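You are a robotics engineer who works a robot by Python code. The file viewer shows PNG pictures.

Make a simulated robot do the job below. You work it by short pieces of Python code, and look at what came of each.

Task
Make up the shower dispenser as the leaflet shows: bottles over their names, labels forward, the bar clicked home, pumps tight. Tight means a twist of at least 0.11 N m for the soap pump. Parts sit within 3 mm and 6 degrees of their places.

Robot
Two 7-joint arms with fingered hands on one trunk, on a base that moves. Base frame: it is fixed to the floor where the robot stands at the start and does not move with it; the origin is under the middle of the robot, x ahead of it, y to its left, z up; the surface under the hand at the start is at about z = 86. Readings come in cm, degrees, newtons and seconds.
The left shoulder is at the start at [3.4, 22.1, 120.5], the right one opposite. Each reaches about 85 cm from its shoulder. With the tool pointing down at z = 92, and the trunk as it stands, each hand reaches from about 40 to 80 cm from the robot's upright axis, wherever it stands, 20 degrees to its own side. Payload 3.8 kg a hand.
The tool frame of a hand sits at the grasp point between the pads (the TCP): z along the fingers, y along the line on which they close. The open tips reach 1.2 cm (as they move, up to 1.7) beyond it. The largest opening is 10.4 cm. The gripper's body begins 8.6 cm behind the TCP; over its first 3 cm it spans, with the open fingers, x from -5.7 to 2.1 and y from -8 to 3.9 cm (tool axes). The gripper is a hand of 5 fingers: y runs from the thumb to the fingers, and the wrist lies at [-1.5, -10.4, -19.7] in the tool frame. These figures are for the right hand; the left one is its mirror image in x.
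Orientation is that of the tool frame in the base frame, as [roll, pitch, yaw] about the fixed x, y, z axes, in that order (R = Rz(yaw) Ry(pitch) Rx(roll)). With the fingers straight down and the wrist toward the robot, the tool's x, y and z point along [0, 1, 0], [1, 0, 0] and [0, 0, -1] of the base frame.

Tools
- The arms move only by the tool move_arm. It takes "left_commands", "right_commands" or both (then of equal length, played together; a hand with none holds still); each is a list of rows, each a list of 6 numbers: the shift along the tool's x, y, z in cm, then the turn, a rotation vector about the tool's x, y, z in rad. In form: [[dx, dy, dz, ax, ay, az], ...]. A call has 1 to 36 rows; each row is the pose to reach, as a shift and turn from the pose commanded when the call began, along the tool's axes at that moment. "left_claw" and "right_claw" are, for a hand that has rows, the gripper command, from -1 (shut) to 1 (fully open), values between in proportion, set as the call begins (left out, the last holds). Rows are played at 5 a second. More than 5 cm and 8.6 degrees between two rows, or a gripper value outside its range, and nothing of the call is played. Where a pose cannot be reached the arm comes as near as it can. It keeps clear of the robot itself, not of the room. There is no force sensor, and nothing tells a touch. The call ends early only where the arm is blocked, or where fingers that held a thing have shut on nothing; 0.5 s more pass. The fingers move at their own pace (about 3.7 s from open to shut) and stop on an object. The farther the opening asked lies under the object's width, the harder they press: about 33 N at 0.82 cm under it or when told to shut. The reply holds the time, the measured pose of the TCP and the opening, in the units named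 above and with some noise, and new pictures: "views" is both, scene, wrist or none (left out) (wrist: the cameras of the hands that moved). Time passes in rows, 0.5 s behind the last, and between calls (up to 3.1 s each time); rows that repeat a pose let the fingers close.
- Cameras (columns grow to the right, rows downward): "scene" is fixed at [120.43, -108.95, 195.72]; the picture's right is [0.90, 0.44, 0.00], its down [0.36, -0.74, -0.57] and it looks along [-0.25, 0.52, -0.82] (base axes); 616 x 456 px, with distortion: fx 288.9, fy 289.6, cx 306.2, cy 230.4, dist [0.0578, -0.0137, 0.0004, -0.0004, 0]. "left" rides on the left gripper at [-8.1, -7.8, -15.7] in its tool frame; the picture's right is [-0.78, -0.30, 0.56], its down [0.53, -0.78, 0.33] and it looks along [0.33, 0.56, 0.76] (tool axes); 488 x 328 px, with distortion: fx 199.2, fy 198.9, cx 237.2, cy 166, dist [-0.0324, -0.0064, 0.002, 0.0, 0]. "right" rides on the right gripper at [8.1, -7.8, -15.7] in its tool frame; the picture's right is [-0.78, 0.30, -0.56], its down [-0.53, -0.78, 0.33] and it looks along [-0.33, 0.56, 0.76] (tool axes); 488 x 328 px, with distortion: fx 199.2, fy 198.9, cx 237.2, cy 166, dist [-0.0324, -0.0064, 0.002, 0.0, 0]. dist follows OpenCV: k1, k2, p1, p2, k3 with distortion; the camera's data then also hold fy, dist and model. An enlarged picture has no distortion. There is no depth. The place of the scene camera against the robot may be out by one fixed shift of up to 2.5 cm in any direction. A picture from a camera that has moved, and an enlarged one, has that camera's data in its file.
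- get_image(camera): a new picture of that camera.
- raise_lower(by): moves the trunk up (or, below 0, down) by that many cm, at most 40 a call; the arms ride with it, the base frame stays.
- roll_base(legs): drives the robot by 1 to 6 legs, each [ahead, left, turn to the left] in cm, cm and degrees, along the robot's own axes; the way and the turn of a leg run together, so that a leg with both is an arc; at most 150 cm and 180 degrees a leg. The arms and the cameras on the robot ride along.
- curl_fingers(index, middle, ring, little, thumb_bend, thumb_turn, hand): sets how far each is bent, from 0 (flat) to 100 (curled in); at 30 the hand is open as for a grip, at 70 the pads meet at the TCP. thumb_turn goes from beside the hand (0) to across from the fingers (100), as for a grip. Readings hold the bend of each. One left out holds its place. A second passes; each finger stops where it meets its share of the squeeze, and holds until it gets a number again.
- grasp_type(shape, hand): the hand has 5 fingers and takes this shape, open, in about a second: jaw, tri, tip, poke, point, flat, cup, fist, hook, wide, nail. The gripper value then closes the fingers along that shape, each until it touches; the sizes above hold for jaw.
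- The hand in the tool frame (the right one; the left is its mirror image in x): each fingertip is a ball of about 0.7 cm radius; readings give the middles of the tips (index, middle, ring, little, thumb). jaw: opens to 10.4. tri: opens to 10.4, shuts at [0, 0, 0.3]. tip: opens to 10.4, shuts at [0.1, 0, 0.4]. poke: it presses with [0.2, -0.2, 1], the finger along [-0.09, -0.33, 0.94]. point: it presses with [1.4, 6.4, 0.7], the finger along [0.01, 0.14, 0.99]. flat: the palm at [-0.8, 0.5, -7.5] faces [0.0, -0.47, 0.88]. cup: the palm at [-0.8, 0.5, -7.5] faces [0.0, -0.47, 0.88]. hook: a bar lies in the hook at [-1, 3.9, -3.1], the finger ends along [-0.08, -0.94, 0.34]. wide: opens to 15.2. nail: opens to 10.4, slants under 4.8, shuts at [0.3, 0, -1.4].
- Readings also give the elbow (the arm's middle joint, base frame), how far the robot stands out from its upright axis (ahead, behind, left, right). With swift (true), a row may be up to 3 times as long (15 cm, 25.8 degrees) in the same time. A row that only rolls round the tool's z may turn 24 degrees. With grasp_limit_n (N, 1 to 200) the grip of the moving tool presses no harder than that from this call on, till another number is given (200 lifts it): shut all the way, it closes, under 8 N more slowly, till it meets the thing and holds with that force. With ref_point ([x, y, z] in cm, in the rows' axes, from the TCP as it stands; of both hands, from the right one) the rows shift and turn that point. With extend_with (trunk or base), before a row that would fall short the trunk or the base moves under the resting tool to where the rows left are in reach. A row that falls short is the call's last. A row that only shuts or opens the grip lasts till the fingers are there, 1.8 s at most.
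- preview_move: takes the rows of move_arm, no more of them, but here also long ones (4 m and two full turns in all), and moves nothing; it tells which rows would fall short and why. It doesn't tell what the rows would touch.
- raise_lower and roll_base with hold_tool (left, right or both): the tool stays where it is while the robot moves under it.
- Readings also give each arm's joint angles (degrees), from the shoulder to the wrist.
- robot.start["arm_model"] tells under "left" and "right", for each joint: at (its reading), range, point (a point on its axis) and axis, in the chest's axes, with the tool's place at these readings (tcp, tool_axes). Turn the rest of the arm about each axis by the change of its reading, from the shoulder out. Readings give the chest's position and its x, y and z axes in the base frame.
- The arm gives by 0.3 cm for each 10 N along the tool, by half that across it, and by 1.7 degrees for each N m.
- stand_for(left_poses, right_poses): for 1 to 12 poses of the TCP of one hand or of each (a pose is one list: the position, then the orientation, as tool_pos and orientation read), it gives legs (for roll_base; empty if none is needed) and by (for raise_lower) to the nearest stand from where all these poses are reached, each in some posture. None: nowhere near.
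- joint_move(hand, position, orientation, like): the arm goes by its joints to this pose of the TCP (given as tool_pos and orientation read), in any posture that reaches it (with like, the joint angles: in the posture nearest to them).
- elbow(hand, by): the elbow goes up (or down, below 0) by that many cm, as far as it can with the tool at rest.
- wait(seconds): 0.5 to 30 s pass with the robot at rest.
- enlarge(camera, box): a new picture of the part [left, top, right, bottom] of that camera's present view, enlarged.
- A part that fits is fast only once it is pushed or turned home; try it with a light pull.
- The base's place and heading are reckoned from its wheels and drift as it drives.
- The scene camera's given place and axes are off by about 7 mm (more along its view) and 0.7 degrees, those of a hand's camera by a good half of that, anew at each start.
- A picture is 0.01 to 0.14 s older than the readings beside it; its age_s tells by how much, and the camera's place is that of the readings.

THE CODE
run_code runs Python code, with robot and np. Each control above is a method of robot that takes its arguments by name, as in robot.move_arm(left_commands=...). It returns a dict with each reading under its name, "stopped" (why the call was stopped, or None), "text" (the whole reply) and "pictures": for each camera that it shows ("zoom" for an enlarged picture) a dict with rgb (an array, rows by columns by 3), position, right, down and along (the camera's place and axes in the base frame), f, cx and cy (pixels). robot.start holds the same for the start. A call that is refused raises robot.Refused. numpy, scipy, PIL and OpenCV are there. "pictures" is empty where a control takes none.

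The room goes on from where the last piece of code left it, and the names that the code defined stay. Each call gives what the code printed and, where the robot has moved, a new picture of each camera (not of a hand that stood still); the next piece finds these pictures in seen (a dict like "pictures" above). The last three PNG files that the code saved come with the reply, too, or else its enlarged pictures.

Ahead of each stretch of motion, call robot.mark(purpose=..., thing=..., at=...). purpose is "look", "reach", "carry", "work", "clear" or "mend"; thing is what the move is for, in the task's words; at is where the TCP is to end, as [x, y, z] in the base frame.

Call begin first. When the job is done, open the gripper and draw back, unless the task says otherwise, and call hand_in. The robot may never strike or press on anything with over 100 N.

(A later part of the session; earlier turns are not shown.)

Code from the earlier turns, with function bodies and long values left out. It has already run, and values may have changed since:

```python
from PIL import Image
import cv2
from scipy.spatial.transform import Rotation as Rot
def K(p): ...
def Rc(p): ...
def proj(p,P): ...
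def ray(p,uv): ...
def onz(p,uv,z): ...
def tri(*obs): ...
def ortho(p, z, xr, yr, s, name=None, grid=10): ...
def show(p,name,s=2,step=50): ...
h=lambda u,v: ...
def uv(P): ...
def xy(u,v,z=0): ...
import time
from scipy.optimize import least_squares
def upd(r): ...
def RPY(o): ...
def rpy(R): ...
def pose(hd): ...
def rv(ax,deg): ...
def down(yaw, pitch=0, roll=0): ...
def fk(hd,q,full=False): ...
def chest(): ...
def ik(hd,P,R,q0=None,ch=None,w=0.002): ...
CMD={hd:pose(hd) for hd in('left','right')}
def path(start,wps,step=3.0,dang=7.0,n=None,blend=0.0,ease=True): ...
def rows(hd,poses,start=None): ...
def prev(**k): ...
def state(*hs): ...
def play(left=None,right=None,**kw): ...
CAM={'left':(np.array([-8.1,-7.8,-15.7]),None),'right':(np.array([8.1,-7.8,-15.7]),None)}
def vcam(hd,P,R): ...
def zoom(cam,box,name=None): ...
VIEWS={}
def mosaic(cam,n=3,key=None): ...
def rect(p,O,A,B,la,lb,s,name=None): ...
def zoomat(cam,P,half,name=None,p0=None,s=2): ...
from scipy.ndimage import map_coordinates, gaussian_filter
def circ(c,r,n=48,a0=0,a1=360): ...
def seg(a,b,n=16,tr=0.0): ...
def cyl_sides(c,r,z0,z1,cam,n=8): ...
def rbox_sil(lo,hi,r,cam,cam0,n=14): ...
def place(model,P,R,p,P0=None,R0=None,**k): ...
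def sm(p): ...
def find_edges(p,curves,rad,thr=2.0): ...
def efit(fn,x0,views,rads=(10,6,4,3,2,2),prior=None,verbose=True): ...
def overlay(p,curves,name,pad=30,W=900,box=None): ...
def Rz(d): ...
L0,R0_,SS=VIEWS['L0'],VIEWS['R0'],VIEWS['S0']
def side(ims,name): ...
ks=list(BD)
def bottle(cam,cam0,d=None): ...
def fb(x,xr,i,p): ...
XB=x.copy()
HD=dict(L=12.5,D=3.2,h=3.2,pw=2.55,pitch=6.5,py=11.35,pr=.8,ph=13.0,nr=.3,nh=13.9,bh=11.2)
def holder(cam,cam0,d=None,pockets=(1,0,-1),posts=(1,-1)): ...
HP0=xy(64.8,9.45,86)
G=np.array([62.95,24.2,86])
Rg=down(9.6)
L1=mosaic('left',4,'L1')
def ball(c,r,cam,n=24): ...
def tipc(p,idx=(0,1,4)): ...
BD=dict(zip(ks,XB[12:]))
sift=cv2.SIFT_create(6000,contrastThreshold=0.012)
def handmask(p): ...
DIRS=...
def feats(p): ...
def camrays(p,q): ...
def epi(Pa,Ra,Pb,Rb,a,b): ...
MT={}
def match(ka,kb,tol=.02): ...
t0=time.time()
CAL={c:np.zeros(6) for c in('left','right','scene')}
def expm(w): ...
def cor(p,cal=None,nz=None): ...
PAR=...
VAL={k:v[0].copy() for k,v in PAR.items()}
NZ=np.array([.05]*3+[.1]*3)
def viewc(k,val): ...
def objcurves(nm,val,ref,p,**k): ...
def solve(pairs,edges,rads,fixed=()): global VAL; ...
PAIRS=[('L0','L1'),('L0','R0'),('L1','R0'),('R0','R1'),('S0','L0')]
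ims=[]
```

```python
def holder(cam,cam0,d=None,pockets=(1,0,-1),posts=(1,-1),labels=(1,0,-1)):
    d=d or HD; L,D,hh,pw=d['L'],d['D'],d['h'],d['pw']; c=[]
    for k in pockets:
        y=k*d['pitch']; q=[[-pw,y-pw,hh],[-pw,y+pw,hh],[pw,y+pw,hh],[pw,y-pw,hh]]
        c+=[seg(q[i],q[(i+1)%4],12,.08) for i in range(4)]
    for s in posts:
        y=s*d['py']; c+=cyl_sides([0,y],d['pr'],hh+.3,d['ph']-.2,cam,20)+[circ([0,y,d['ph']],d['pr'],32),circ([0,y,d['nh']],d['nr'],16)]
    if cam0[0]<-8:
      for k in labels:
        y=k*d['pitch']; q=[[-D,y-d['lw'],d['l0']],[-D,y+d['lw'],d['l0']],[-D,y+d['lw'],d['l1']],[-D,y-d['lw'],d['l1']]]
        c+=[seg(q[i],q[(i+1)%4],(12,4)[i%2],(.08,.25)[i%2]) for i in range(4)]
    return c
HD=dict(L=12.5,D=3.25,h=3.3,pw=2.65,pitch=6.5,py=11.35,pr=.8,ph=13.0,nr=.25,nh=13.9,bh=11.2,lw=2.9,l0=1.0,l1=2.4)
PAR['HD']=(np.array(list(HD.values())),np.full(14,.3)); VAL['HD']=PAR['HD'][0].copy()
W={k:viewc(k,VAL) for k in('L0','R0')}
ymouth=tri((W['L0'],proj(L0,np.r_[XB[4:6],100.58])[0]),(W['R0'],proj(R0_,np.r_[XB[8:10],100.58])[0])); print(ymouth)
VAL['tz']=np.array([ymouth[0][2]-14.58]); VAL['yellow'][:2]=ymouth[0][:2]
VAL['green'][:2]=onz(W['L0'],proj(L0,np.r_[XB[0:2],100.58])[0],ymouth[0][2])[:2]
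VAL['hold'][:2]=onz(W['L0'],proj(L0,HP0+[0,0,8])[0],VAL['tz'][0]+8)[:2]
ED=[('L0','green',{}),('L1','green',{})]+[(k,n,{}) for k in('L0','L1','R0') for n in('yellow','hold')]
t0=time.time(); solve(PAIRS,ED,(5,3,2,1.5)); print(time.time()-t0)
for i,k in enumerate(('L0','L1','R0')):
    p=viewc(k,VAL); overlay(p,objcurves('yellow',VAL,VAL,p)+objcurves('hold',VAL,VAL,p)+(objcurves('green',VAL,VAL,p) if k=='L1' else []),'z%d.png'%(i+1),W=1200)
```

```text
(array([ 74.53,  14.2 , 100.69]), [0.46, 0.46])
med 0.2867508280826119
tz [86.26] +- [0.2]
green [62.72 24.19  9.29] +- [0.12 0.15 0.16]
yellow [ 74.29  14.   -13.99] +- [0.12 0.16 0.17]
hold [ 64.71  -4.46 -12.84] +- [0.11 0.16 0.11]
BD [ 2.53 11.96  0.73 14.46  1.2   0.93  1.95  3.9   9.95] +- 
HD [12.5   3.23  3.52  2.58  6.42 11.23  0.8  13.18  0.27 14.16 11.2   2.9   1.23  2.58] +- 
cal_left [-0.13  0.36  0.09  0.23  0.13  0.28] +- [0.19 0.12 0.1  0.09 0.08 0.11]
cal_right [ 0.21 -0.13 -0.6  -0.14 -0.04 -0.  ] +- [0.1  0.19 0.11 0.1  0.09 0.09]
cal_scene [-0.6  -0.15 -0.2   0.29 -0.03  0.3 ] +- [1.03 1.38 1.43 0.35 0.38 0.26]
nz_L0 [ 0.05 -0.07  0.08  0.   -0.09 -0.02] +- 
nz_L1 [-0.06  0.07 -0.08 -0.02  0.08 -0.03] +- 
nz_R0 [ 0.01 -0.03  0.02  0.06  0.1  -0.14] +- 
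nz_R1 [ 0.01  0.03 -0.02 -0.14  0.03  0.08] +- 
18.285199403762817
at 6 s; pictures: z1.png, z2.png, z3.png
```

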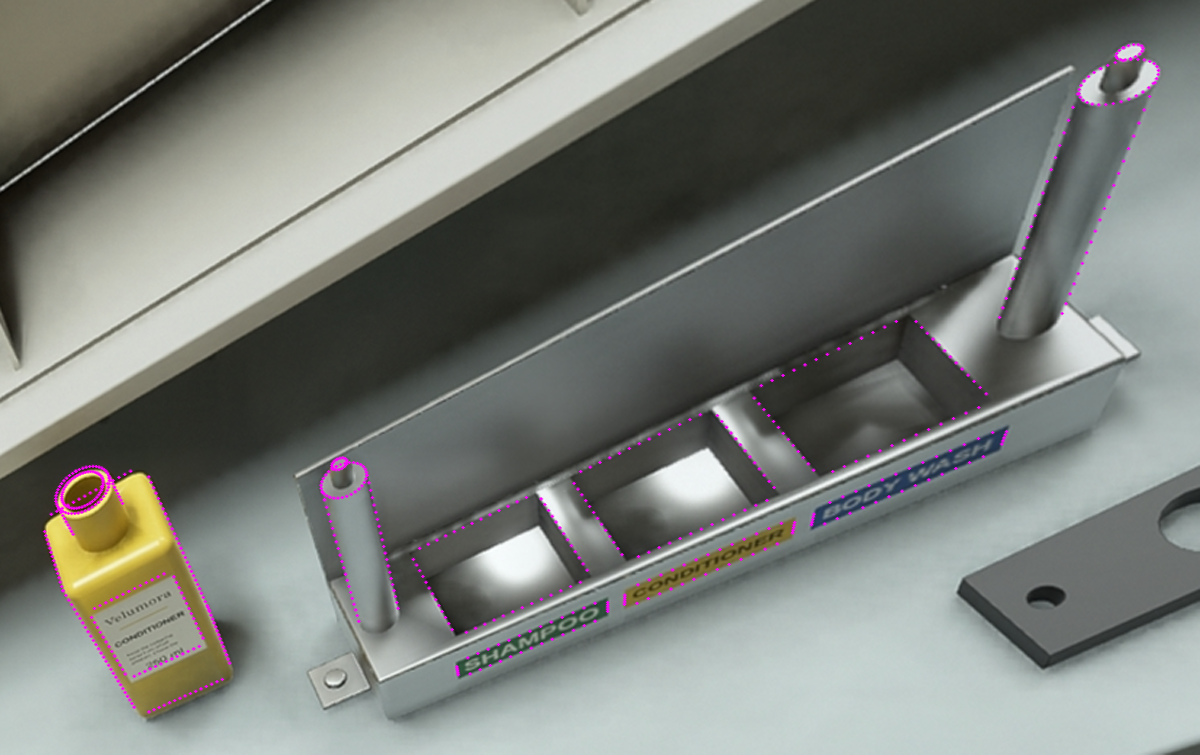

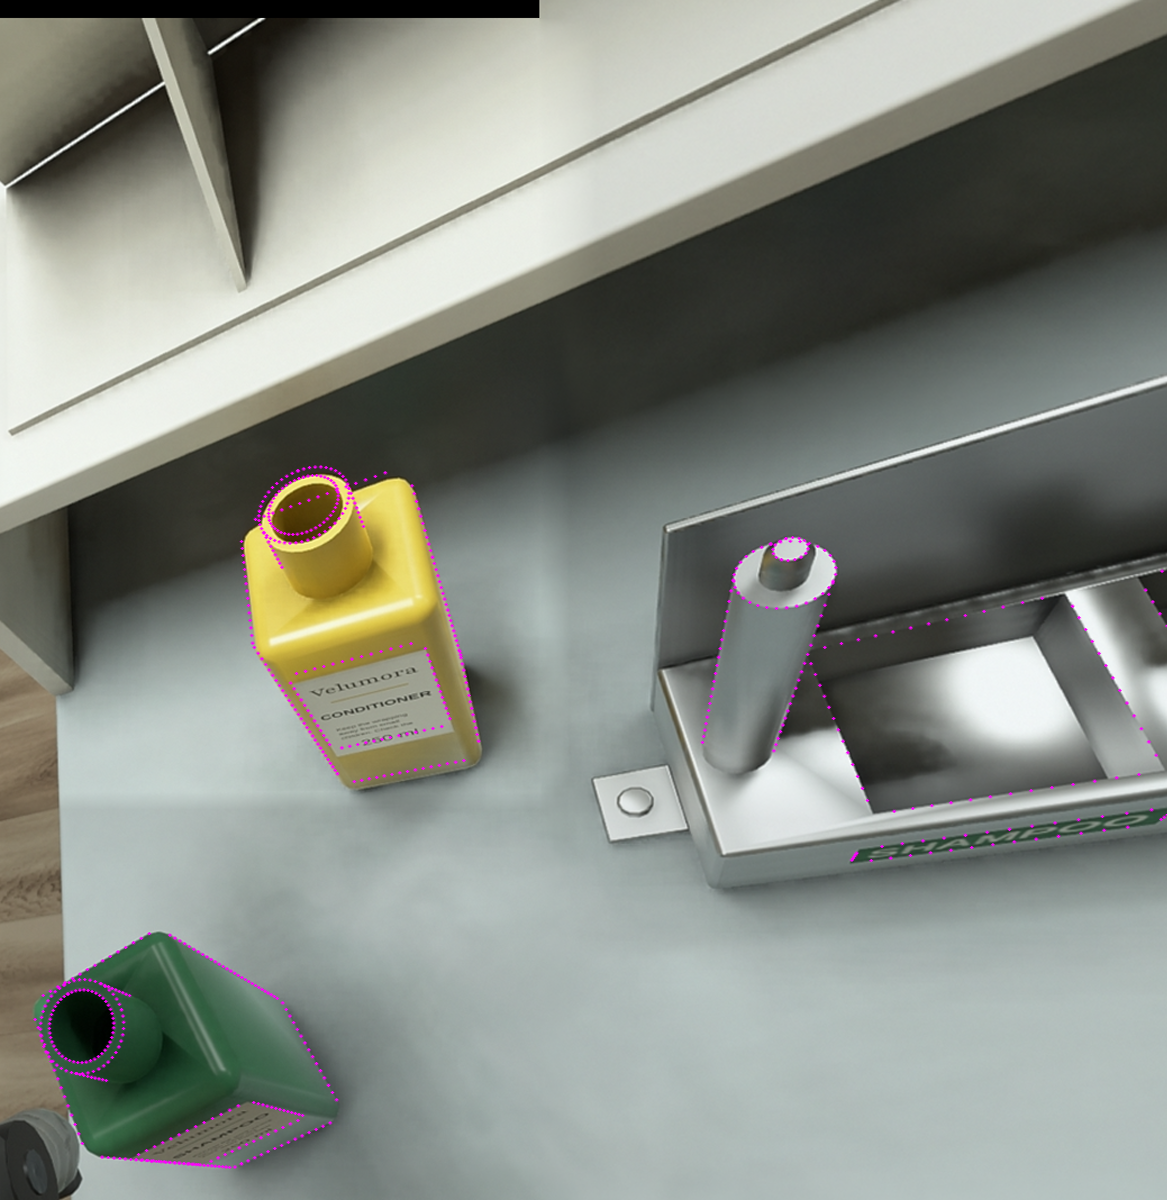

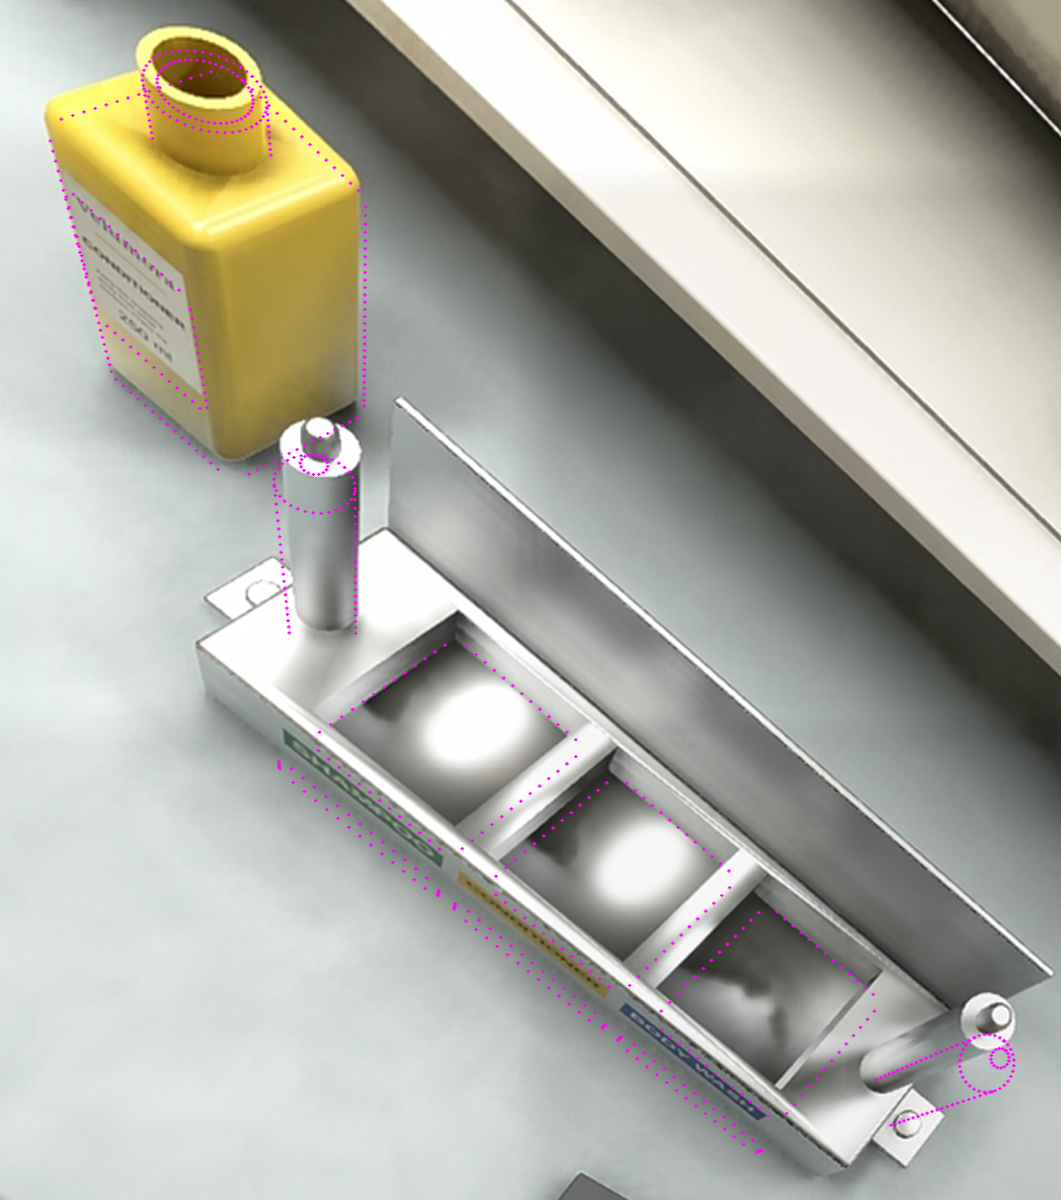

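```python
def coarse(p,curves,rng=25):
    im=sm(p)
    if 'gx' not in p: p['gy'],p['gx']=np.gradient(im,axis=(0,1))
    Q=[];N=[]
    for c in curves:
        q=proj(p,c); t=np.gradient(q,axis=0); t/=np.linalg.norm(t,axis=1)[:,None]+1e-9; Q.append(q);N.append(np.stack([-t[:,1],t[:,0]],1))
    Q=np.vstack(Q);N=np.vstack(N); k=(Q[:,0]>rng+1)&(Q[:,1]>rng+1)&(Q[:,0]<im.shape[1]-rng-2)&(Q[:,1]<im.shape[0]-rng-2);Q=Q[k].round().astype(int);N=N[k]
    d=np.arange(-rng,rng+1); X=Q[:,0,None,None]+d[None,None,:];Y=Q[:,1,None,None]+d[None,:,None]
    s=np.linalg.norm(p['gx'][Y,X]*N[:,0,None,None,None]+p['gy'][Y,X]*N[:,1,None,None,None],axis=-1).clip(0,8).mean(0)
    s=gaussian_filter(s,1); i,j=np.unravel_index(s.argmax(),s.shape); return np.array([d[j],d[i]])
def lock(p,model,P,R,rng=25,rads=(4,3,2,1.5),sp=(1,1,1,1.5,1.5,3),verbose=False,**k):
    cs=place(model,P,R,p,**k); C=np.vstack(cs).mean(0)
    if rng:
        sh=coarse(p,cs,rng); dP=(sh[0]*p['right']+sh[1]*p['down'])*((C-p['position'])@p['along'])/p['f']; P=P+dP; C=C+dP
    ps=lambda x:(C+x[:3]+expm(x[3:])@(P-C),expm(x[3:])@R)
    x=efit(lambda x,xr,i,p:place(model,*ps(x),p,*ps(xr),**k),np.zeros(6),[p],rads,np.array(sp,float),verbose)
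    return ps(x)
def relock(edges,rng=25):
    out=[]
    for k,nm,kw in edges:
        p=viewc(k,VAL); mod,d=(holder,dict(zip(HD,VAL['HD']))) if nm=='hold' else (bottle,dict(zip(BD,VAL['BD'])))
        P0,R0=np.r_[VAL[nm][:2],VAL['tz']],Rz(VAL[nm][2])
        P,R=lock(p,mod,P0,R0,rng=rng,d=d,**kw); print(k,nm,P-P0,np.degrees(Rot.from_matrix(R@R0.T).as_rotvec()))
        out.append(find_edges(p,place(mod,P,R,p,P0,R0,d=d,**kw),2.5))
    return out
def solve(pairs,edges,fixed=(),rng=25):
    global VAL
    vs=sorted({k for pr in pairs for k in pr}|{e[0] for e in edges})
    for k in vs:
        if 'nz_'+k not in PAR and k[0]!='S': PAR['nz_'+k]=(np.zeros(6),NZ); VAL['nz_'+k]=np.zeros(6)
    keys=[k for k in PAR if k not in fixed]; ix=np.cumsum([0]+[len(VAL[k]) for k in keys])
    un=lambda x:{**VAL,**{k:x[ix[i]:ix[i+1]] for i,k in enumerate(keys)}}
    x0=np.concatenate([PAR[k][0] for k in keys]); sg=np.concatenate([PAR[k][1] for k in keys])
    ref=dict(VAL); E=relock(edges,rng); W0={k:viewc(k,ref) for k in vs}
    def oc(k,nm,val,p,kw):
        mod,d=(holder,dict(zip(HD,val['HD']))) if nm=='hold' else (bottle,dict(zip(BD,val['BD'])))
        P,R,P0,R0=np.r_[val[nm][:2],val['tz']],Rz(val[nm][2]),np.r_[ref[nm][:2],ref['tz']],Rz(ref[nm][2])
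        return np.vstack(mod(R.T@(p['position']-P),R0.T@(W0[k]['position']-P0),d=d,**kw))@R.T+P
    for c in(10,2,.5):
        def f(x):
            val=un(x); W={k:viewc(k,val) for k in vs}; r=[]
            for a,b in pairs: r.append(800*epi(W[a]['position'],Rc(W[a]),W[b]['position'],Rc(W[b]),*MT[a,b]))
            for (k,nm,kw),e in zip(edges,E): r.append((((proj(W[k],oc(k,nm,val,W[k],kw))-e[0])*e[1]).sum(1))[e[2]])
            r=np.concatenate(r); r=np.sign(r)*c*np.sqrt(np.log1p((r/c)**2))
            return np.r_[r/.8,(x-x0)/sg]
        s=least_squares(f,np.concatenate([VAL[k] for k in keys]),x_scale=sg,max_nfev=15); VAL=un(s.x)
    sd=np.sqrt(np.diag(np.linalg.inv(s.jac.T@s.jac)))
    print('med',np.median(abs(s.fun)))
    for i,k in enumerate(keys): print(k,VAL[k],'+-',sd[ix[i]:ix[i+1]] if k[:2] not in('nz','BD','HD') else '')
    for c in CAL: CAL[c]=VAL['cal_'+c]
    for k in vs:
        if 'nz_'+k in VAL: VIEWS[k]['nz']=VAL['nz_'+k]
    for a,b in MT:
        A,B=viewc(a,VAL),viewc(b,VAL); print(a,b,np.percentile(800*epi(A['position'],Rc(A),B['position'],Rc(B),*MT[a,b]),[10,50,90]))
VAL['cal_right']=np.zeros(6); VAL['BD']=PAR['BD'][0].copy()
solve([('L0','L1')],ED); solve([('L0','L1')],ED)
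ims=[]
for k in('L0','L1','R0'):
    p=viewc(k,VAL); ims.append(overlay(p,objcurves('yellow',VAL,VAL,p)+objcurves('hold',VAL,VAL,p,pockets=(1,),posts=(1,),labels=(1,)),None,W=700))
side(ims,'z1.png')
```

```text
L0 green [ 0.06  0.06 -0.22] [0.13 0.07 0.27]
L1 green [-0.05 -0.06  0.17] [ 0.31 -0.1   0.11]
L0 yellow [-0.32  0.02 -0.02] [-0.12 -0.26  0.24]
L0 hold [-0.    0.01  0.02] [ 0.01 -0.06  0.02]
L1 yellow [-0.32  0.02 -0.  ] [ 0.03 -0.34  0.2 ]
L1 hold [0.   0.01 0.03] [ 0.03 -0.04  0.06]
R0 yellow [ 0.48  0.23 -0.32] [0.04 0.06 0.44]
R0 hold [ 1.11  0.37 -0.27] [ 0.61 -0.28  0.51]
med 0.2764407157581027
tz [85.97] +- [0.24]
green [63.55 24.43  9.65] +- [0.19 0.19 0.19]
yellow [ 74.86  14.33 -13.3 ] +- [0.2  0.2  0.17]
hold [ 65.71  -4.2  -12.54] +- [0.21 0.21 0.14]
BD [ 2.51 12.1   0.7  14.56  1.2   0.92  1.92  3.96 10.01] +- 
HD [12.5   3.24  3.62  2.58  6.42 11.23  0.8  13.26  0.27 14.24 11.2   2.9   1.32  2.67] +- 
cal_left [-0.36 -0.2   0.79  0.1   0.07  0.06] +- [0.2  0.2  0.2  0.1  0.08 0.12]
cal_right [ 0.23  0.31 -0.41  0.1   0.07  0.32] +- [0.21 0.21 0.21 0.13 0.11 0.14]
cal_scene [-0. -0.  0. -0. -0. -0.] +- [1.5 1.5 1.5 0.6 0.6 0.6]
nz_L0 [ 0.06 -0.04  0.05  0.   -0.07 -0.02] +- 
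nz_L1 [-0.05  0.05 -0.06 -0.03  0.08  0.01] +- 
nz_R0 [-0.01 -0.01  0.01  0.03 -0.03 -0.01] +- 
nz_R1 [0. 0. 0. 0. 0. 0.] +- 
L0 L1 [-0.21 -0.01  0.38]
L0 R0 [-0.34 -0.19  0.04]
L1 R0 [-0.18  0.06  0.54]
R0 R1 [-0.15  0.82  1.33]
S0 L0 [-1.43 -1.21 -1.02]
S0 L1 [-1.53 -0.7   4.24]
S0 R0 [-17.52  -0.62  19.26]
L0 green [ 0.12  0.02 -0.3 ] [-0.05  0.34 -0.01]
L1 green [-0.01 -0.02  0.07] [ 0.06 -0.04  0.  ]
L0 yellow [ 0.05 -0.03 -0.07] [-0.11  0.11 -0.07]
L0 hold [ 0. -0. -0.] [ 0.   -0.05  0.02]
L1 yellow [ 0.01 -0.   -0.02] [-0.02 -0.02  0.02]
L1 hold [0.   0.01 0.03] [ 0.02 -0.03  0.05]
R0 yellow [-0.04 -0.05  0.06] [-0.04 -0.   -0.23]
R0 hold [ 0.01  0.   -0.03] [-0.05  0.04 -0.  ]
med 0.2817798835323101
tz [85.97] +- [0.24]
green [63.57 24.46  9.61] +- [0.19 0.19 0.18]
yellow [ 74.88  14.36 -13.34] +- [0.2  0.2  0.17]
hold [ 65.73  -4.17 -12.55] +- [0.21 0.21 0.14]
BD [ 2.51 12.1   0.69 14.57  1.2   0.92  1.92  3.96 10.01] +- 
HD [12.5   3.24  3.61  2.58  6.42 11.23  0.8  13.25  0.26 14.23 11.2   2.9   1.31  2.66] +- 
cal_left [-0.39 -0.2   0.81  0.1   0.06  0.07] +- [0.2  0.2  0.2  0.1  0.08 0.12]
cal_right [ 0.25  0.34 -0.41  0.15  0.04  0.35] +- [0.21 0.21 0.21 0.13 0.11 0.14]
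cal_scene [ 0. -0.  0.  0.  0. -0.] +- [1.5 1.5 1.5 0.6 0.6 0.6]
nz_L0 [ 0.06 -0.04  0.05  0.   -0.06 -0.02] +- 
nz_L1 [-0.05  0.05 -0.06 -0.03  0.08  0.01] +- 
nz_R0 [-0.01 -0.01  0.01  0.04 -0.04 -0.01] +- 
nz_R1 [0. 0. 0. 0. 0. 0.] +- 
L0 L1 [-0.2  -0.01  0.38]
L0 R0 [-0.07  0.12  0.33]
L1 R0 [-0.14  0.09  0.59]
R0 R1 [-0.26  0.71  1.46]
S0 L0 [-1.57 -1.33 -1.15]
S0 L1 [-1.69 -0.85  4.12]
S0 R0 [-17.55  -1.15  18.59]
at 6 s; pictures: z1.png
```

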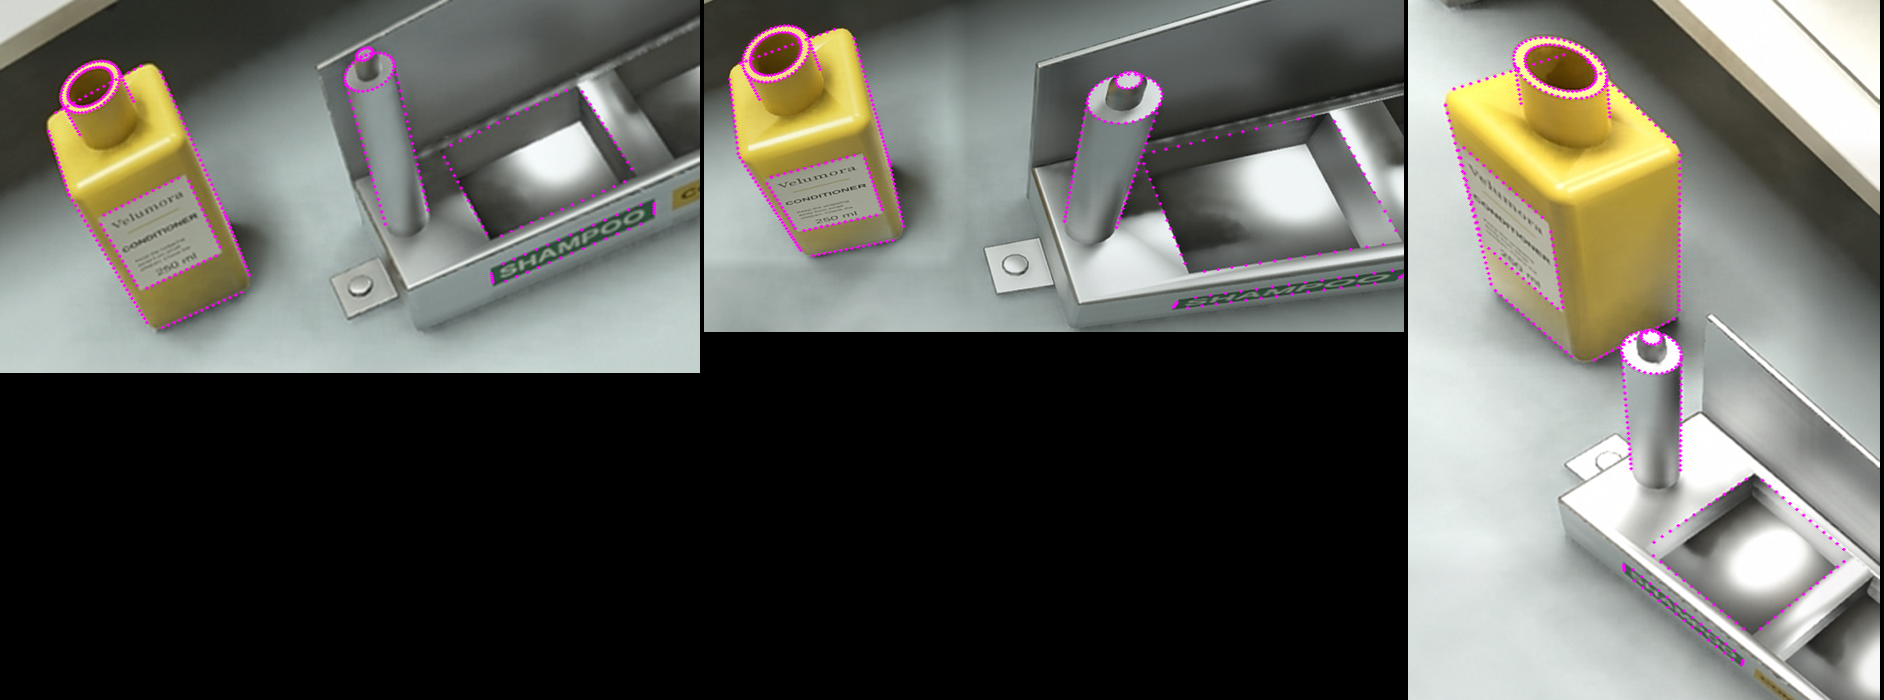

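```python
for c in('left','right'): PAR['cal_'+c]=(np.zeros(6),np.array([.25,.25,.55,.25,.25,.25]))
PAIRS=[('L0','L1'),('L0','R0'),('L1','R0'),('R0','R1')]
solve(PAIRS,ED)
p=viewc('L1',VAL); q=viewc('L0',VAL)
side([overlay(p,tipc(p),None,W=600),overlay(q,tipc(q),None,W=600),overlay(p,objcurves('green',VAL,VAL,p),None,W=600),overlay(q,objcurves('green',VAL,VAL,q),None,W=600)],'z1.png')
```

```text
L0 green [ 0.11  0.03 -0.3 ] [-0.04  0.38  0.07]
L1 green [-0.01 -0.02  0.07] [ 0.05 -0.03  0.02]
L0 yellow [ 0.05 -0.03 -0.08] [-0.1   0.11 -0.08]
L0 hold [0. 0. 0.] [ 0.01 -0.06  0.01]
L1 yellow [ 0.01 -0.   -0.01] [-0.01 -0.02  0.03]
L1 hold [-0.    0.01  0.03] [ 0.02 -0.04  0.04]
R0 yellow [-0.04 -0.04  0.08] [ 0.03 -0.04 -0.24]
R0 hold [ 0.    0.   -0.01] [ 0.01 -0.01  0.02]
med 0.2641726114237387
tz [85.98] +- [0.19]
green [63.52 24.54  9.57] +- [0.11 0.14 0.16]
yellow [ 74.81  14.43 -13.4 ] +- [0.11 0.15 0.14]
hold [ 65.64  -4.09 -12.61] +- [0.1  0.15 0.11]
BD [ 2.5  12.1   0.69 14.56  1.2   0.92  1.92  3.96 10.01] +- 
HD [12.5   3.24  3.61  2.58  6.42 11.23  0.8  13.25  0.26 14.23 11.2   2.9   1.31  2.67] +- 
cal_left [-0.44 -0.11  0.83  0.12  0.07  0.11] +- [0.17 0.11 0.11 0.09 0.08 0.1 ]
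cal_right [ 0.12  0.34 -0.51  0.13  0.08  0.41] +- [0.1  0.17 0.11 0.1  0.09 0.09]
cal_scene [-0.  0.  0.  0. -0. -0.] +- [1.5 1.5 1.5 0.6 0.6 0.6]
nz_L0 [ 0.05 -0.04  0.06 -0.   -0.06 -0.03] +- 
nz_L1 [-0.05  0.05 -0.05 -0.03  0.07  0.  ] +- 
nz_R0 [-0.   -0.02 -0.    0.03  0.   -0.01] +- 
nz_R1 [-0.    0.01 -0.   -0.02 -0.06  0.01] +- 
L0 L1 [-0.21 -0.01  0.39]
L0 R0 [-0.17 -0.01  0.21]
L1 R0 [-0.22  0.02  0.52]
R0 R1 [-0.23 -0.03  0.27]
S0 L0 [-1.57 -1.29 -1.11]
S0 L1 [-1.7  -0.81  4.15]
S0 R0 [-17.73  -1.07  18.76]
at 6 s; pictures: z1.png
```

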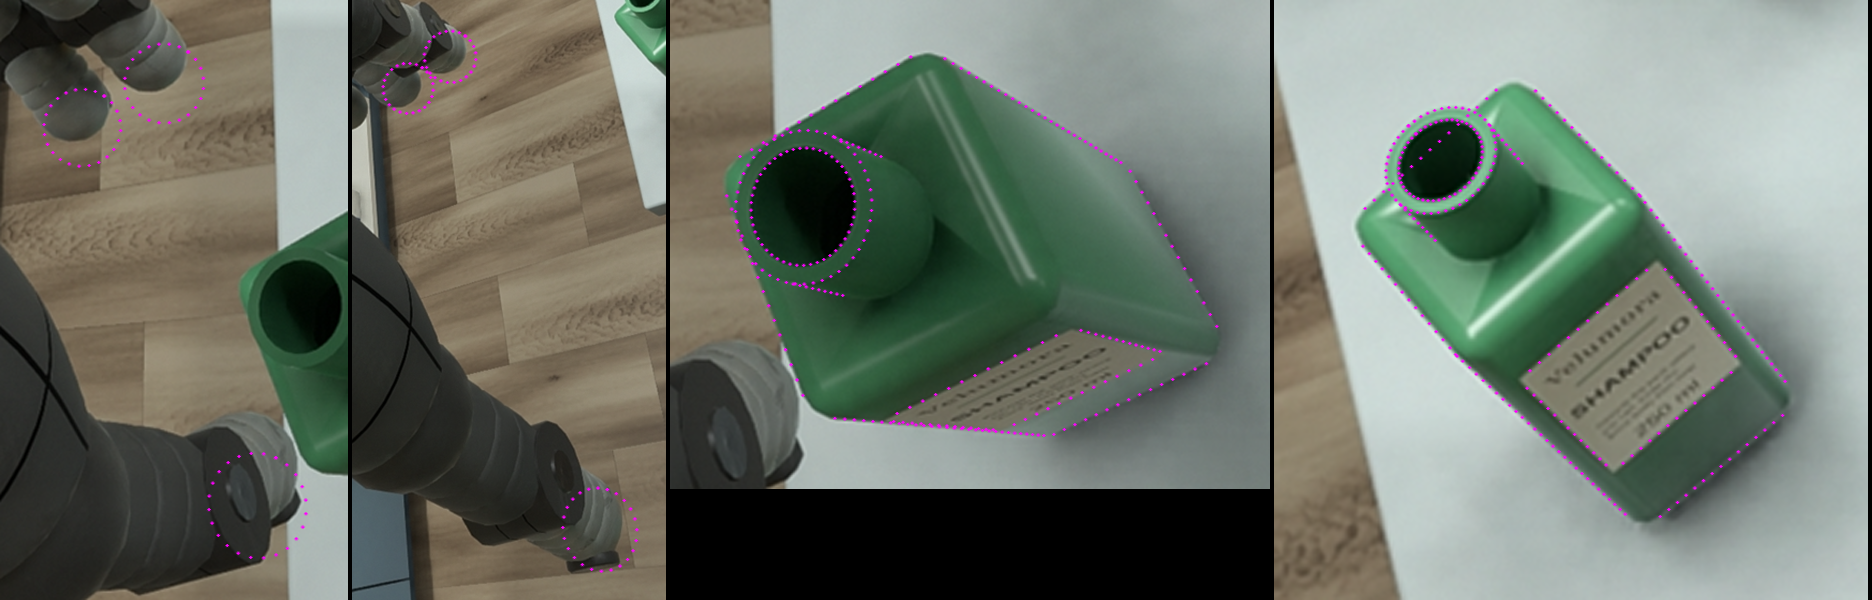

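```python
def toolview(p,c,size=4,s=110,mir=False):
    P,R=p['tool']; cam=R.T@(p['position']-P); c=np.array(c,float); d=(c-cam)/np.linalg.norm(c-cam)
    b=np.array([0,0,1.])-d*d[2]; b/=np.linalg.norm(b); a=np.cross(b,d)*(-1 if mir else 1)
    im=rect(p,P+R@(c-size/2*a-size/2*b),R@a,R@b,size,size,s).copy(); im=(255*(im/255.)**.7).astype(np.uint8)
    cv2.circle(im,(int(size*s/2),)*2,int(.7*s),(255,0,255),1); return im
rowsI=[]
for k in('L0','R0','L1'):
    p=viewc(k,VAL); print(k,p['tool'][1].T@(p['position']-p['tool'][0]))
    rowsI.append(np.hstack([toolview(p,p['tips'][i],3.4,100,mir=k[0]=='R') for i in(0,1,2,4)]))
Image.fromarray(np.vstack(rowsI)).save('z1.png')
```

```text
L0 [ -7.67  -7.28 -15.47]
R0 [  7.95  -8.28 -15.97]
L1 [ -7.85  -7.05 -15.37]
at 6 s; pictures: z1.png
```

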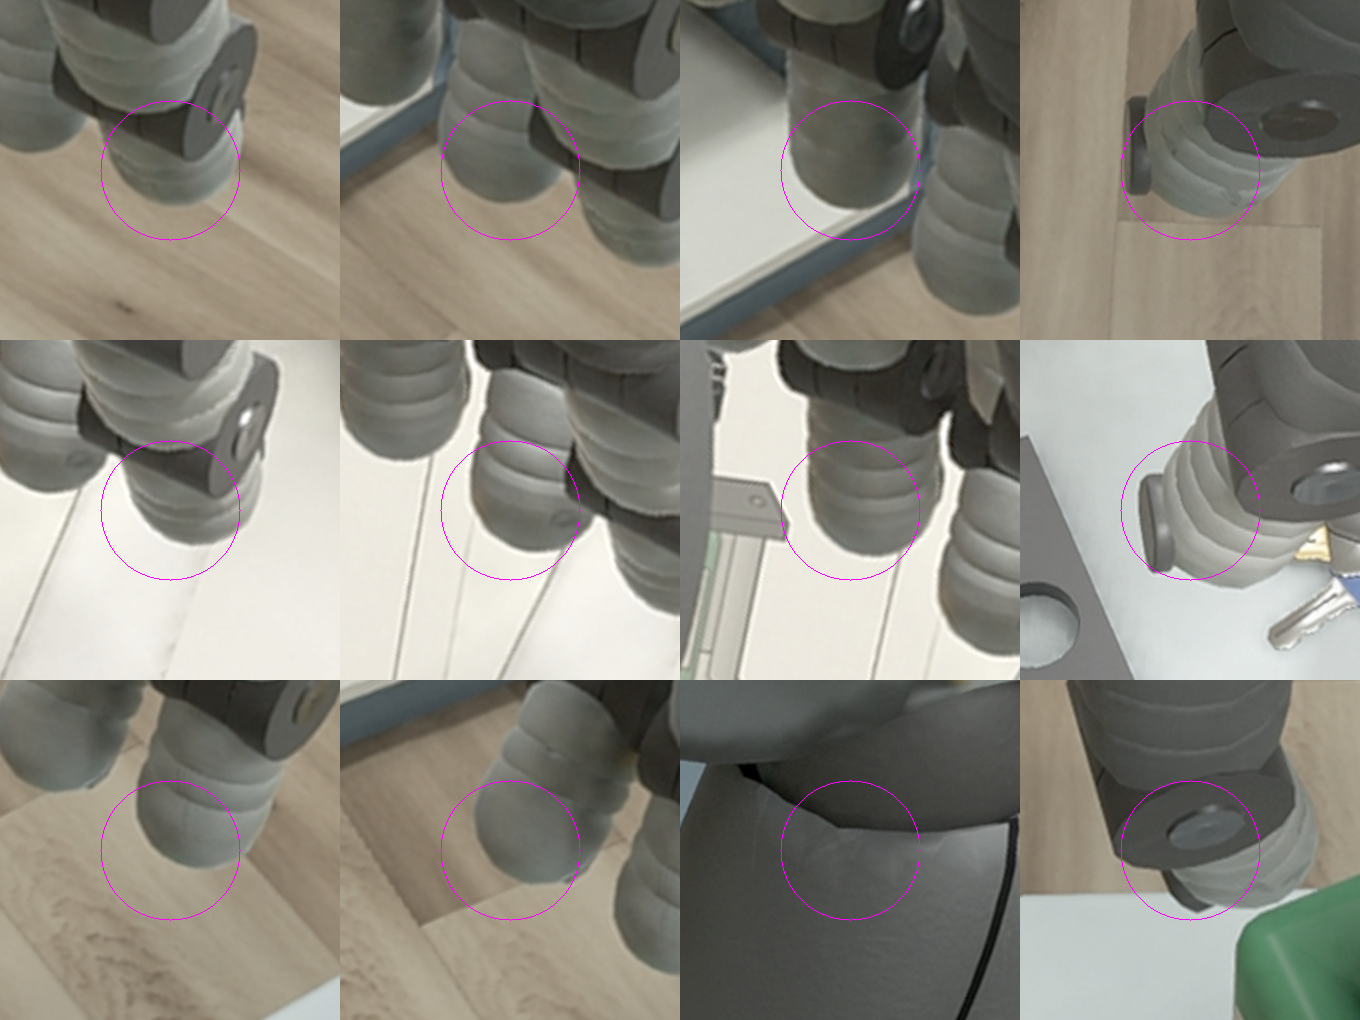

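```python
BD=dict(zip(BD,VAL['BD'])); HD=dict(zip(HD,VAL['HD'])); TZ=float(VAL['tz'][0])
Pg=np.array([63.45,24.5,99.8])
robot.mark(purpose='reach',thing='shampoo bottle',at=Pg.tolist())
r=play(left=path(CMD['left'],[(Pg,Rg)],step=2))
a=zoomat('left',Pg-[0,0,5],95)
r=play(left=[CMD['left']],left_claw=-1,grasp_limit_n=18); print(r['left_fingertips'],r['left_bend'])
b=zoomat('left',Pg-[0,0,5],95)
G=np.r_[VAL['green'][:2],TZ]; ims=[]
for p in(a,b):
    q=cor(p); P,R=lock(q,bottle,G,Rz(9.57),verbose=True); T,RT=p['tool']
    print('base',P,rpy(R),'neck in tool',RT.T@(P+R@[0,0,13.4]-T)); ims.append(overlay(q,place(bottle,P,R,q),None,W=700,pad=80))
side(ims,'z1.png')
```

```text
left pos [63.23 24.61 99.98] uv [56.47 37.61 99.98] err [-0.22  0.11  0.18] [0.08 0.12 0.1 ] gap 5.56 q [70.2, 43.4, -56.0, 86.2, 45.0, -77.8, 44.1] elbow [24.95, 40.51, 112.54]
t 7.9 base [-0.02, 0.06, -0.0] chest [-0.61, 0.06, 120.77] out [70.0, 36.8, 48.2, 48.8]
left pos [63.28 24.62 99.95] uv [56.52 37.63 99.95] err [-0.17  0.12  0.15] [0.08 0.12 0.1 ] gap 0.0 q [70.2, 43.3, -56.0, 86.0, 45.0, -77.7, 44.0] elbow [24.95, 40.51, 112.54]
t 10.6 base [-0.02, 0.06, -0.0] chest [-0.6, 0.05, 120.77] out [67.6, 36.8, 48.2, 48.8]
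[[-0.89, 0.22, 0.4], [0.85, 0.28, 0.45], [2.56, -0.72, -5.59], [3.65, -0.78, -6.25], [-0.03, -0.55, 0.25]] [70.0, 71.0, 96.0, 97.0, 70.0, 100.0]
fit: n 226 inl 0.69 med 0.17
base [64.19 24.78 86.43] [-0.56  1.16 10.28] neck in tool [0.14 1.24 0.15]
fit: n 219 inl 0.76 med 0.12
base [62.68 24.64 85.79] [-0.59  0.65  9.83] neck in tool [ 0.26 -0.43  0.76]
at 11 s; pictures: scene, left, z1.png
```

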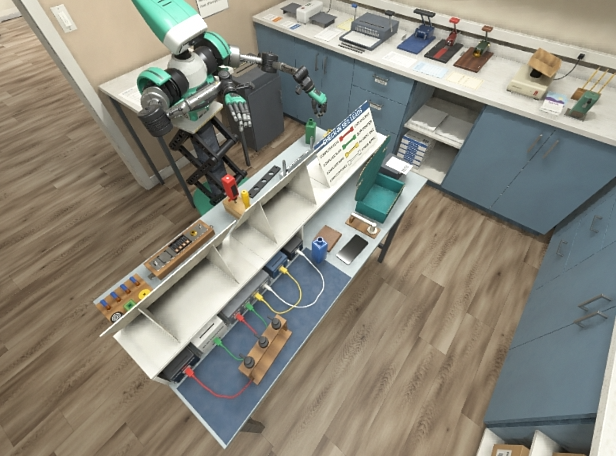

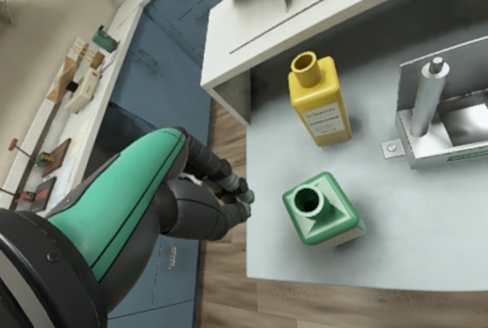

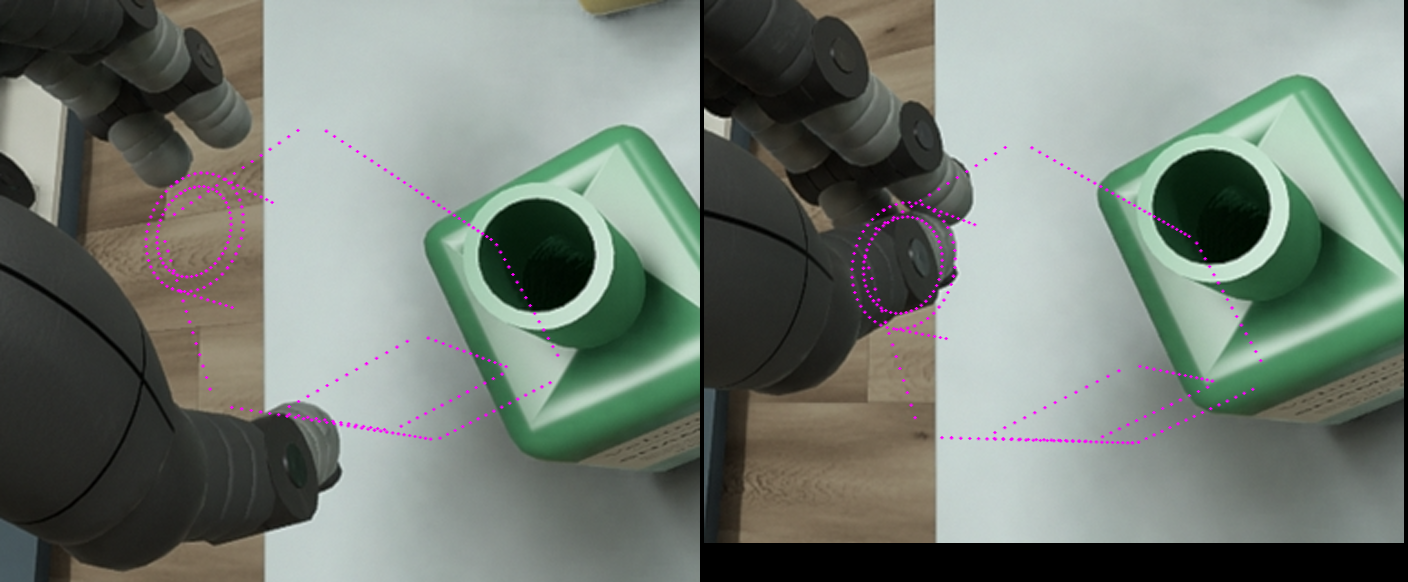

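```python
L2=mosaic('left',4,'L2'); q=cor(L2)
s=dict(seen['left'],cam='left'); m_=onz(cor(s),(308,201),TZ+BD['T']); print(m_)
ims=[]
for p in(a,b,L2):
    q=cor(p); P,R=lock(q,bottle,m_-[0,0,BD['T']],Rz(9.57),rads=(15,10,6,4,3,2),sp=(1,1,1,1.5,1.5,10),verbose=True); print(P,rpy(R)); ims.append(overlay(q,place(bottle,P,R,q),None,W=500,pad=40))
side(ims,'z1.png')
overlay(q,objcurves('yellow',VAL,VAL,q)+objcurves('hold',VAL,VAL,q,pockets=(1,),posts=(1,),labels=()),'z2.png')
zoomat('scene',[62,20,98],52,'z3.png');
```

```text
[ 61.8   18.8  100.54]
fit: n 355 inl 0.85 med 0.19
[61.92 18.83 85.86] [-0.31  0.14  8.54]
fit: n 356 inl 0.85 med 0.17
[61.92 18.83 85.85] [-0.31  0.16  8.47]
fit: n 380 inl 0.74 med 0.26
[61.91 18.9  85.86] [-0.04  0.12  8.2 ]
at 11 s; pictures: z1.png, z2.png, z3.png
```

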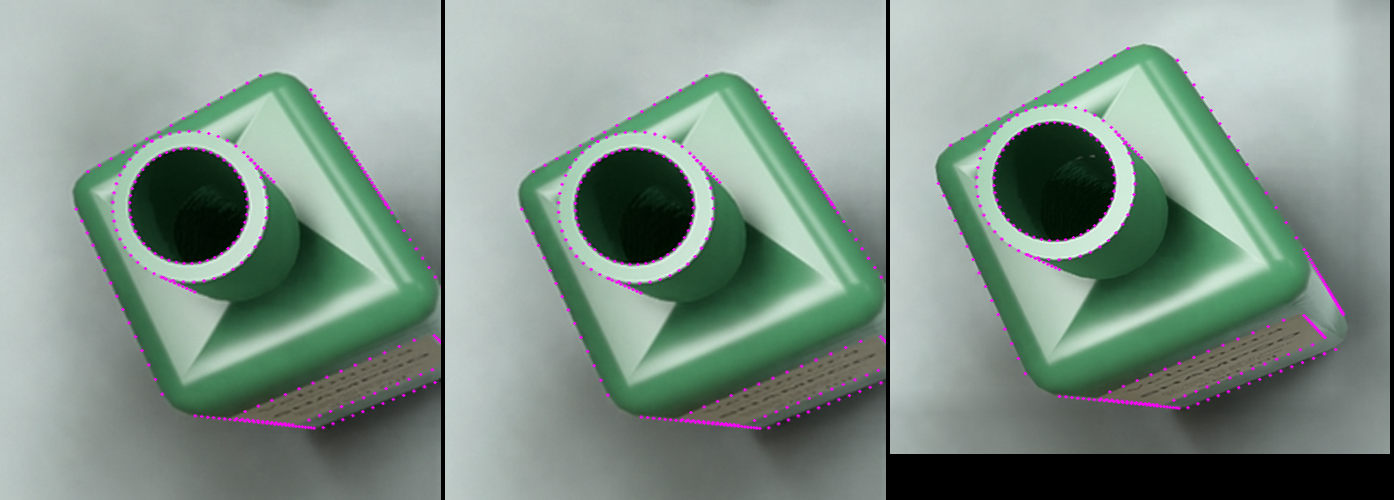

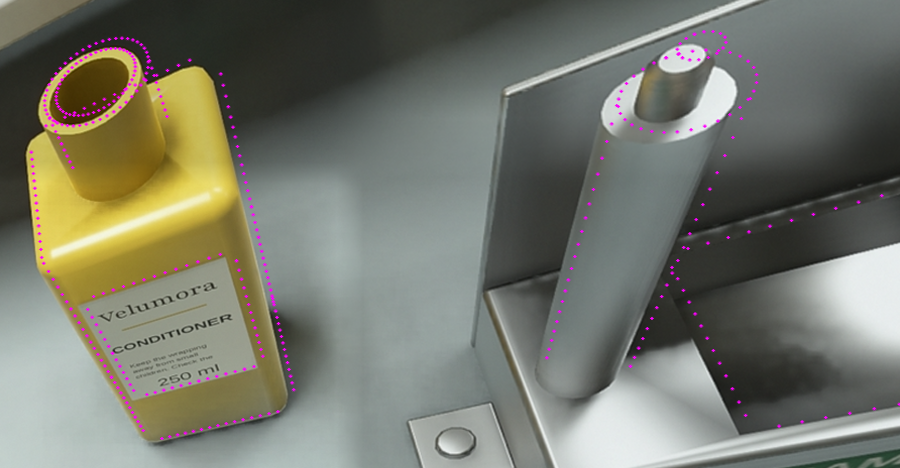

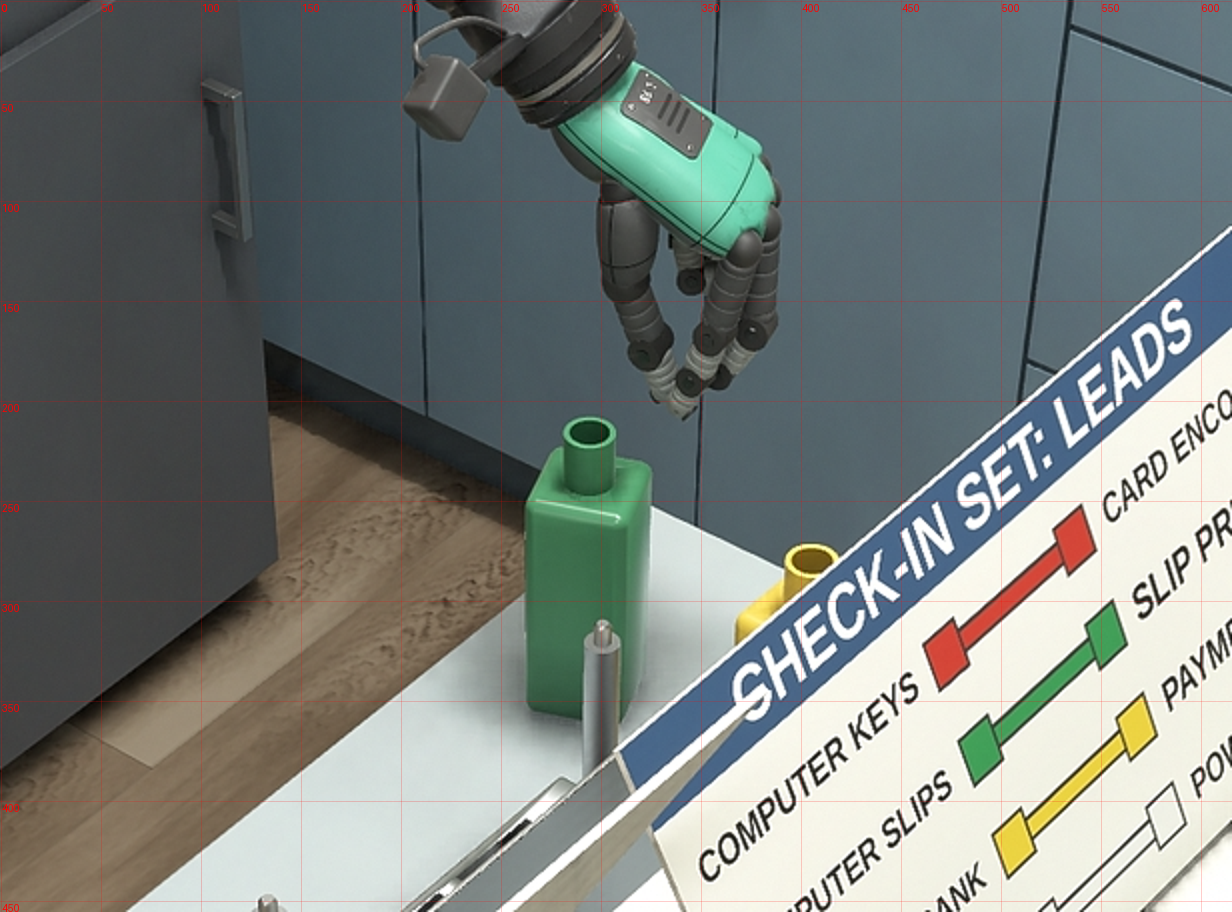

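```python
match('L1','L2'); match('L0','L2')
NZ=np.array([.12]*3+[.12]*3)
for k in PAR:
    if k[:2]=='nz': PAR[k]=(np.zeros(6),NZ)
PAR['green2']=(np.array([61.9,18.85,8.5]),np.array([2,2,10.])); VAL['green2']=PAR['green2'][0].copy()
PAIRS+=[('L1','L2'),('L0','L2')]; ED+=[('L2','green2',{}),('L2','yellow',{}),('L2','hold',dict(pockets=(1,),posts=(1,),labels=(1,)))]
solve(PAIRS,ED)
for k in('L0','L1','L2','R0','R1'):
    v=VIEWS[k]; print(k,'cmd-meas',v['cmd'][0]-v['tool'][0],np.degrees(Rot.from_matrix(v['cmd'][1]@v['tool'][1].T).as_rotvec()),'cam in tool',v['tool'][1].T@(v['position']-v['tool'][0]))
```

```text
L1 L2 946 844 739
L0 L2 551 378 310
L0 green [ 0.11  0.03 -0.3 ] [-0.04  0.39  0.06]
L1 green [-0.01 -0.02  0.07] [ 0.06 -0.04 -0.01]
L0 yellow [ 0.05 -0.03 -0.08] [-0.1   0.13 -0.07]
L0 hold [0.   0.   0.01] [ 0.02 -0.05  0.02]
L1 yellow [ 0.01 -0.   -0.01] [-0.   -0.03  0.04]
L1 hold [-0.    0.02  0.04] [ 0.02 -0.05  0.04]
R0 yellow [-0.04 -0.04  0.08] [ 0.02 -0.02 -0.22]
R0 hold [ 0.    0.   -0.01] [-0.    0.    0.01]
L2 green2 [ 0.01  0.04 -0.12] [-0.06  0.12 -0.31]
L2 yellow [ 0.03  0.19 -0.15] [-0.04 -0.   -0.05]
L2 hold [ 0.05  0.18 -0.14] [-0.05  0.01  0.02]
med 0.2338064782611624
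tz [85.88] +- [0.27]
green [63.44 24.5   9.75] +- [0.17 0.18 0.18]
yellow [ 74.77  14.42 -13.28] +- [0.18 0.18 0.15]
hold [ 65.63  -4.12 -12.49] +- [0.16 0.18 0.14]
BD [ 2.51 12.12  0.7  14.58  1.2   0.93  1.91  3.99 10.03] +- 
HD [12.5   3.23  3.64  2.58  6.41 11.22  0.8  13.28  0.26 14.26 11.2   2.9   1.34  2.69] +- 
cal_left [-0.28 -0.09  0.74  0.06  0.01  0.01] +- [0.19 0.15 0.18 0.1  0.08 0.12]
cal_right [ 0.11  0.34 -0.42  0.19  0.02  0.35] +- [0.15 0.18 0.18 0.12 0.1  0.1 ]
cal_scene [ 0. -0.  0.  0.  0.  0.] +- [1.5 1.5 1.5 0.6 0.6 0.6]
nz_L0 [ 0.08 -0.    0.01 -0.01 -0.06 -0.02] +- 
nz_L1 [-0.03  0.14 -0.09 -0.04  0.07  0.02] +- 
nz_R0 [-0.05 -0.08 -0.01  0.   -0.01  0.02] +- 
nz_R1 [-0.    0.03 -0.01  0.01 -0.1   0.03] +- 
green2 [61.85 18.67  8.52] +- [0.16 0.18 0.17]
nz_L2 [-0.01 -0.09  0.11  0.02 -0.01 -0.01] +- 
L0 L1 [-0.2  -0.    0.38]
L0 R0 [-0.17 -0.01  0.21]
L1 R0 [-0.25 -0.    0.48]
R0 R1 [-0.23 -0.02  0.27]
S0 L0 [-1.5  -1.32 -1.14]
S0 L1 [-1.65 -0.89  3.85]
S0 R0 [-17.33  -0.96  18.73]
L1 L2 [-0.23 -0.    0.23]
L0 L2 [-0.24 -0.01  0.3 ]
L0 cmd-meas [0. 0. 0.] [0. 0. 0.] cam in tool [ -8.2   -7.99 -15.77]
L1 cmd-meas [ 0.05 -0.07 -0.07] [-0.07 -0.21 -0.1 ] cam in tool [ -8.46  -7.71 -15.76]
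L2 cmd-meas [ 0.17 -0.12 -0.15] [-0.08 -0.12 -0.1 ] cam in tool [ -8.18  -7.65 -15.6 ]
R0 cmd-meas [0. 0. 0.] [0. 0. 0.] cam in tool [  8.08  -7.77 -15.63]
R1 cmd-meas [-0.09 -0.07  0.07] [-0.09  0.1  -0.08] cam in tool [  8.27  -7.75 -15.61]
at 11 s; pictures: none, as the robot has not moved
```

```python
for k in('L0','L1','L2','R0','R1'):
    v=VIEWS[k]; q=viewc(k,VAL)
    for nm in('cmd','tool'):
        T,R=v[nm]; print(k,nm,R.T@(q['position']-T),np.degrees(Rot.from_matrix(R.T@Rc(q).T@CAM[v['cam']][1].T).as_rotvec()),end='   ')
    print()
```

```text
L0 cmd [ -7.78  -7.35 -15.39] [-0.09 -0.03  0.07]   L0 tool [ -7.78  -7.35 -15.39] [-0.09 -0.03  0.07]   
L1 cmd [ -7.86  -7.08 -15.38] [0.14 0.06 0.13]   L1 tool [ -7.9   -7.11 -15.3 ] [-0.06 -0.03  0.23]   
L2 cmd [ -7.75  -7.22 -15.47] [0.03 0.04 0.09]   L2 tool [ -7.86  -7.11 -15.33] [-0.07 -0.06  0.19]   
R0 cmd [  7.88  -8.28 -15.89] [-0.28  0.23  0.15]   R0 tool [  7.88  -8.28 -15.89] [-0.28  0.23  0.15]   
R1 cmd [  8.24  -8.26 -15.86] [-0.27  0.38  0.16]   R1 tool [  8.16  -8.24 -15.89] [-0.23  0.23  0.13]
at 11 s; pictures: none, as the robot has not moved
```

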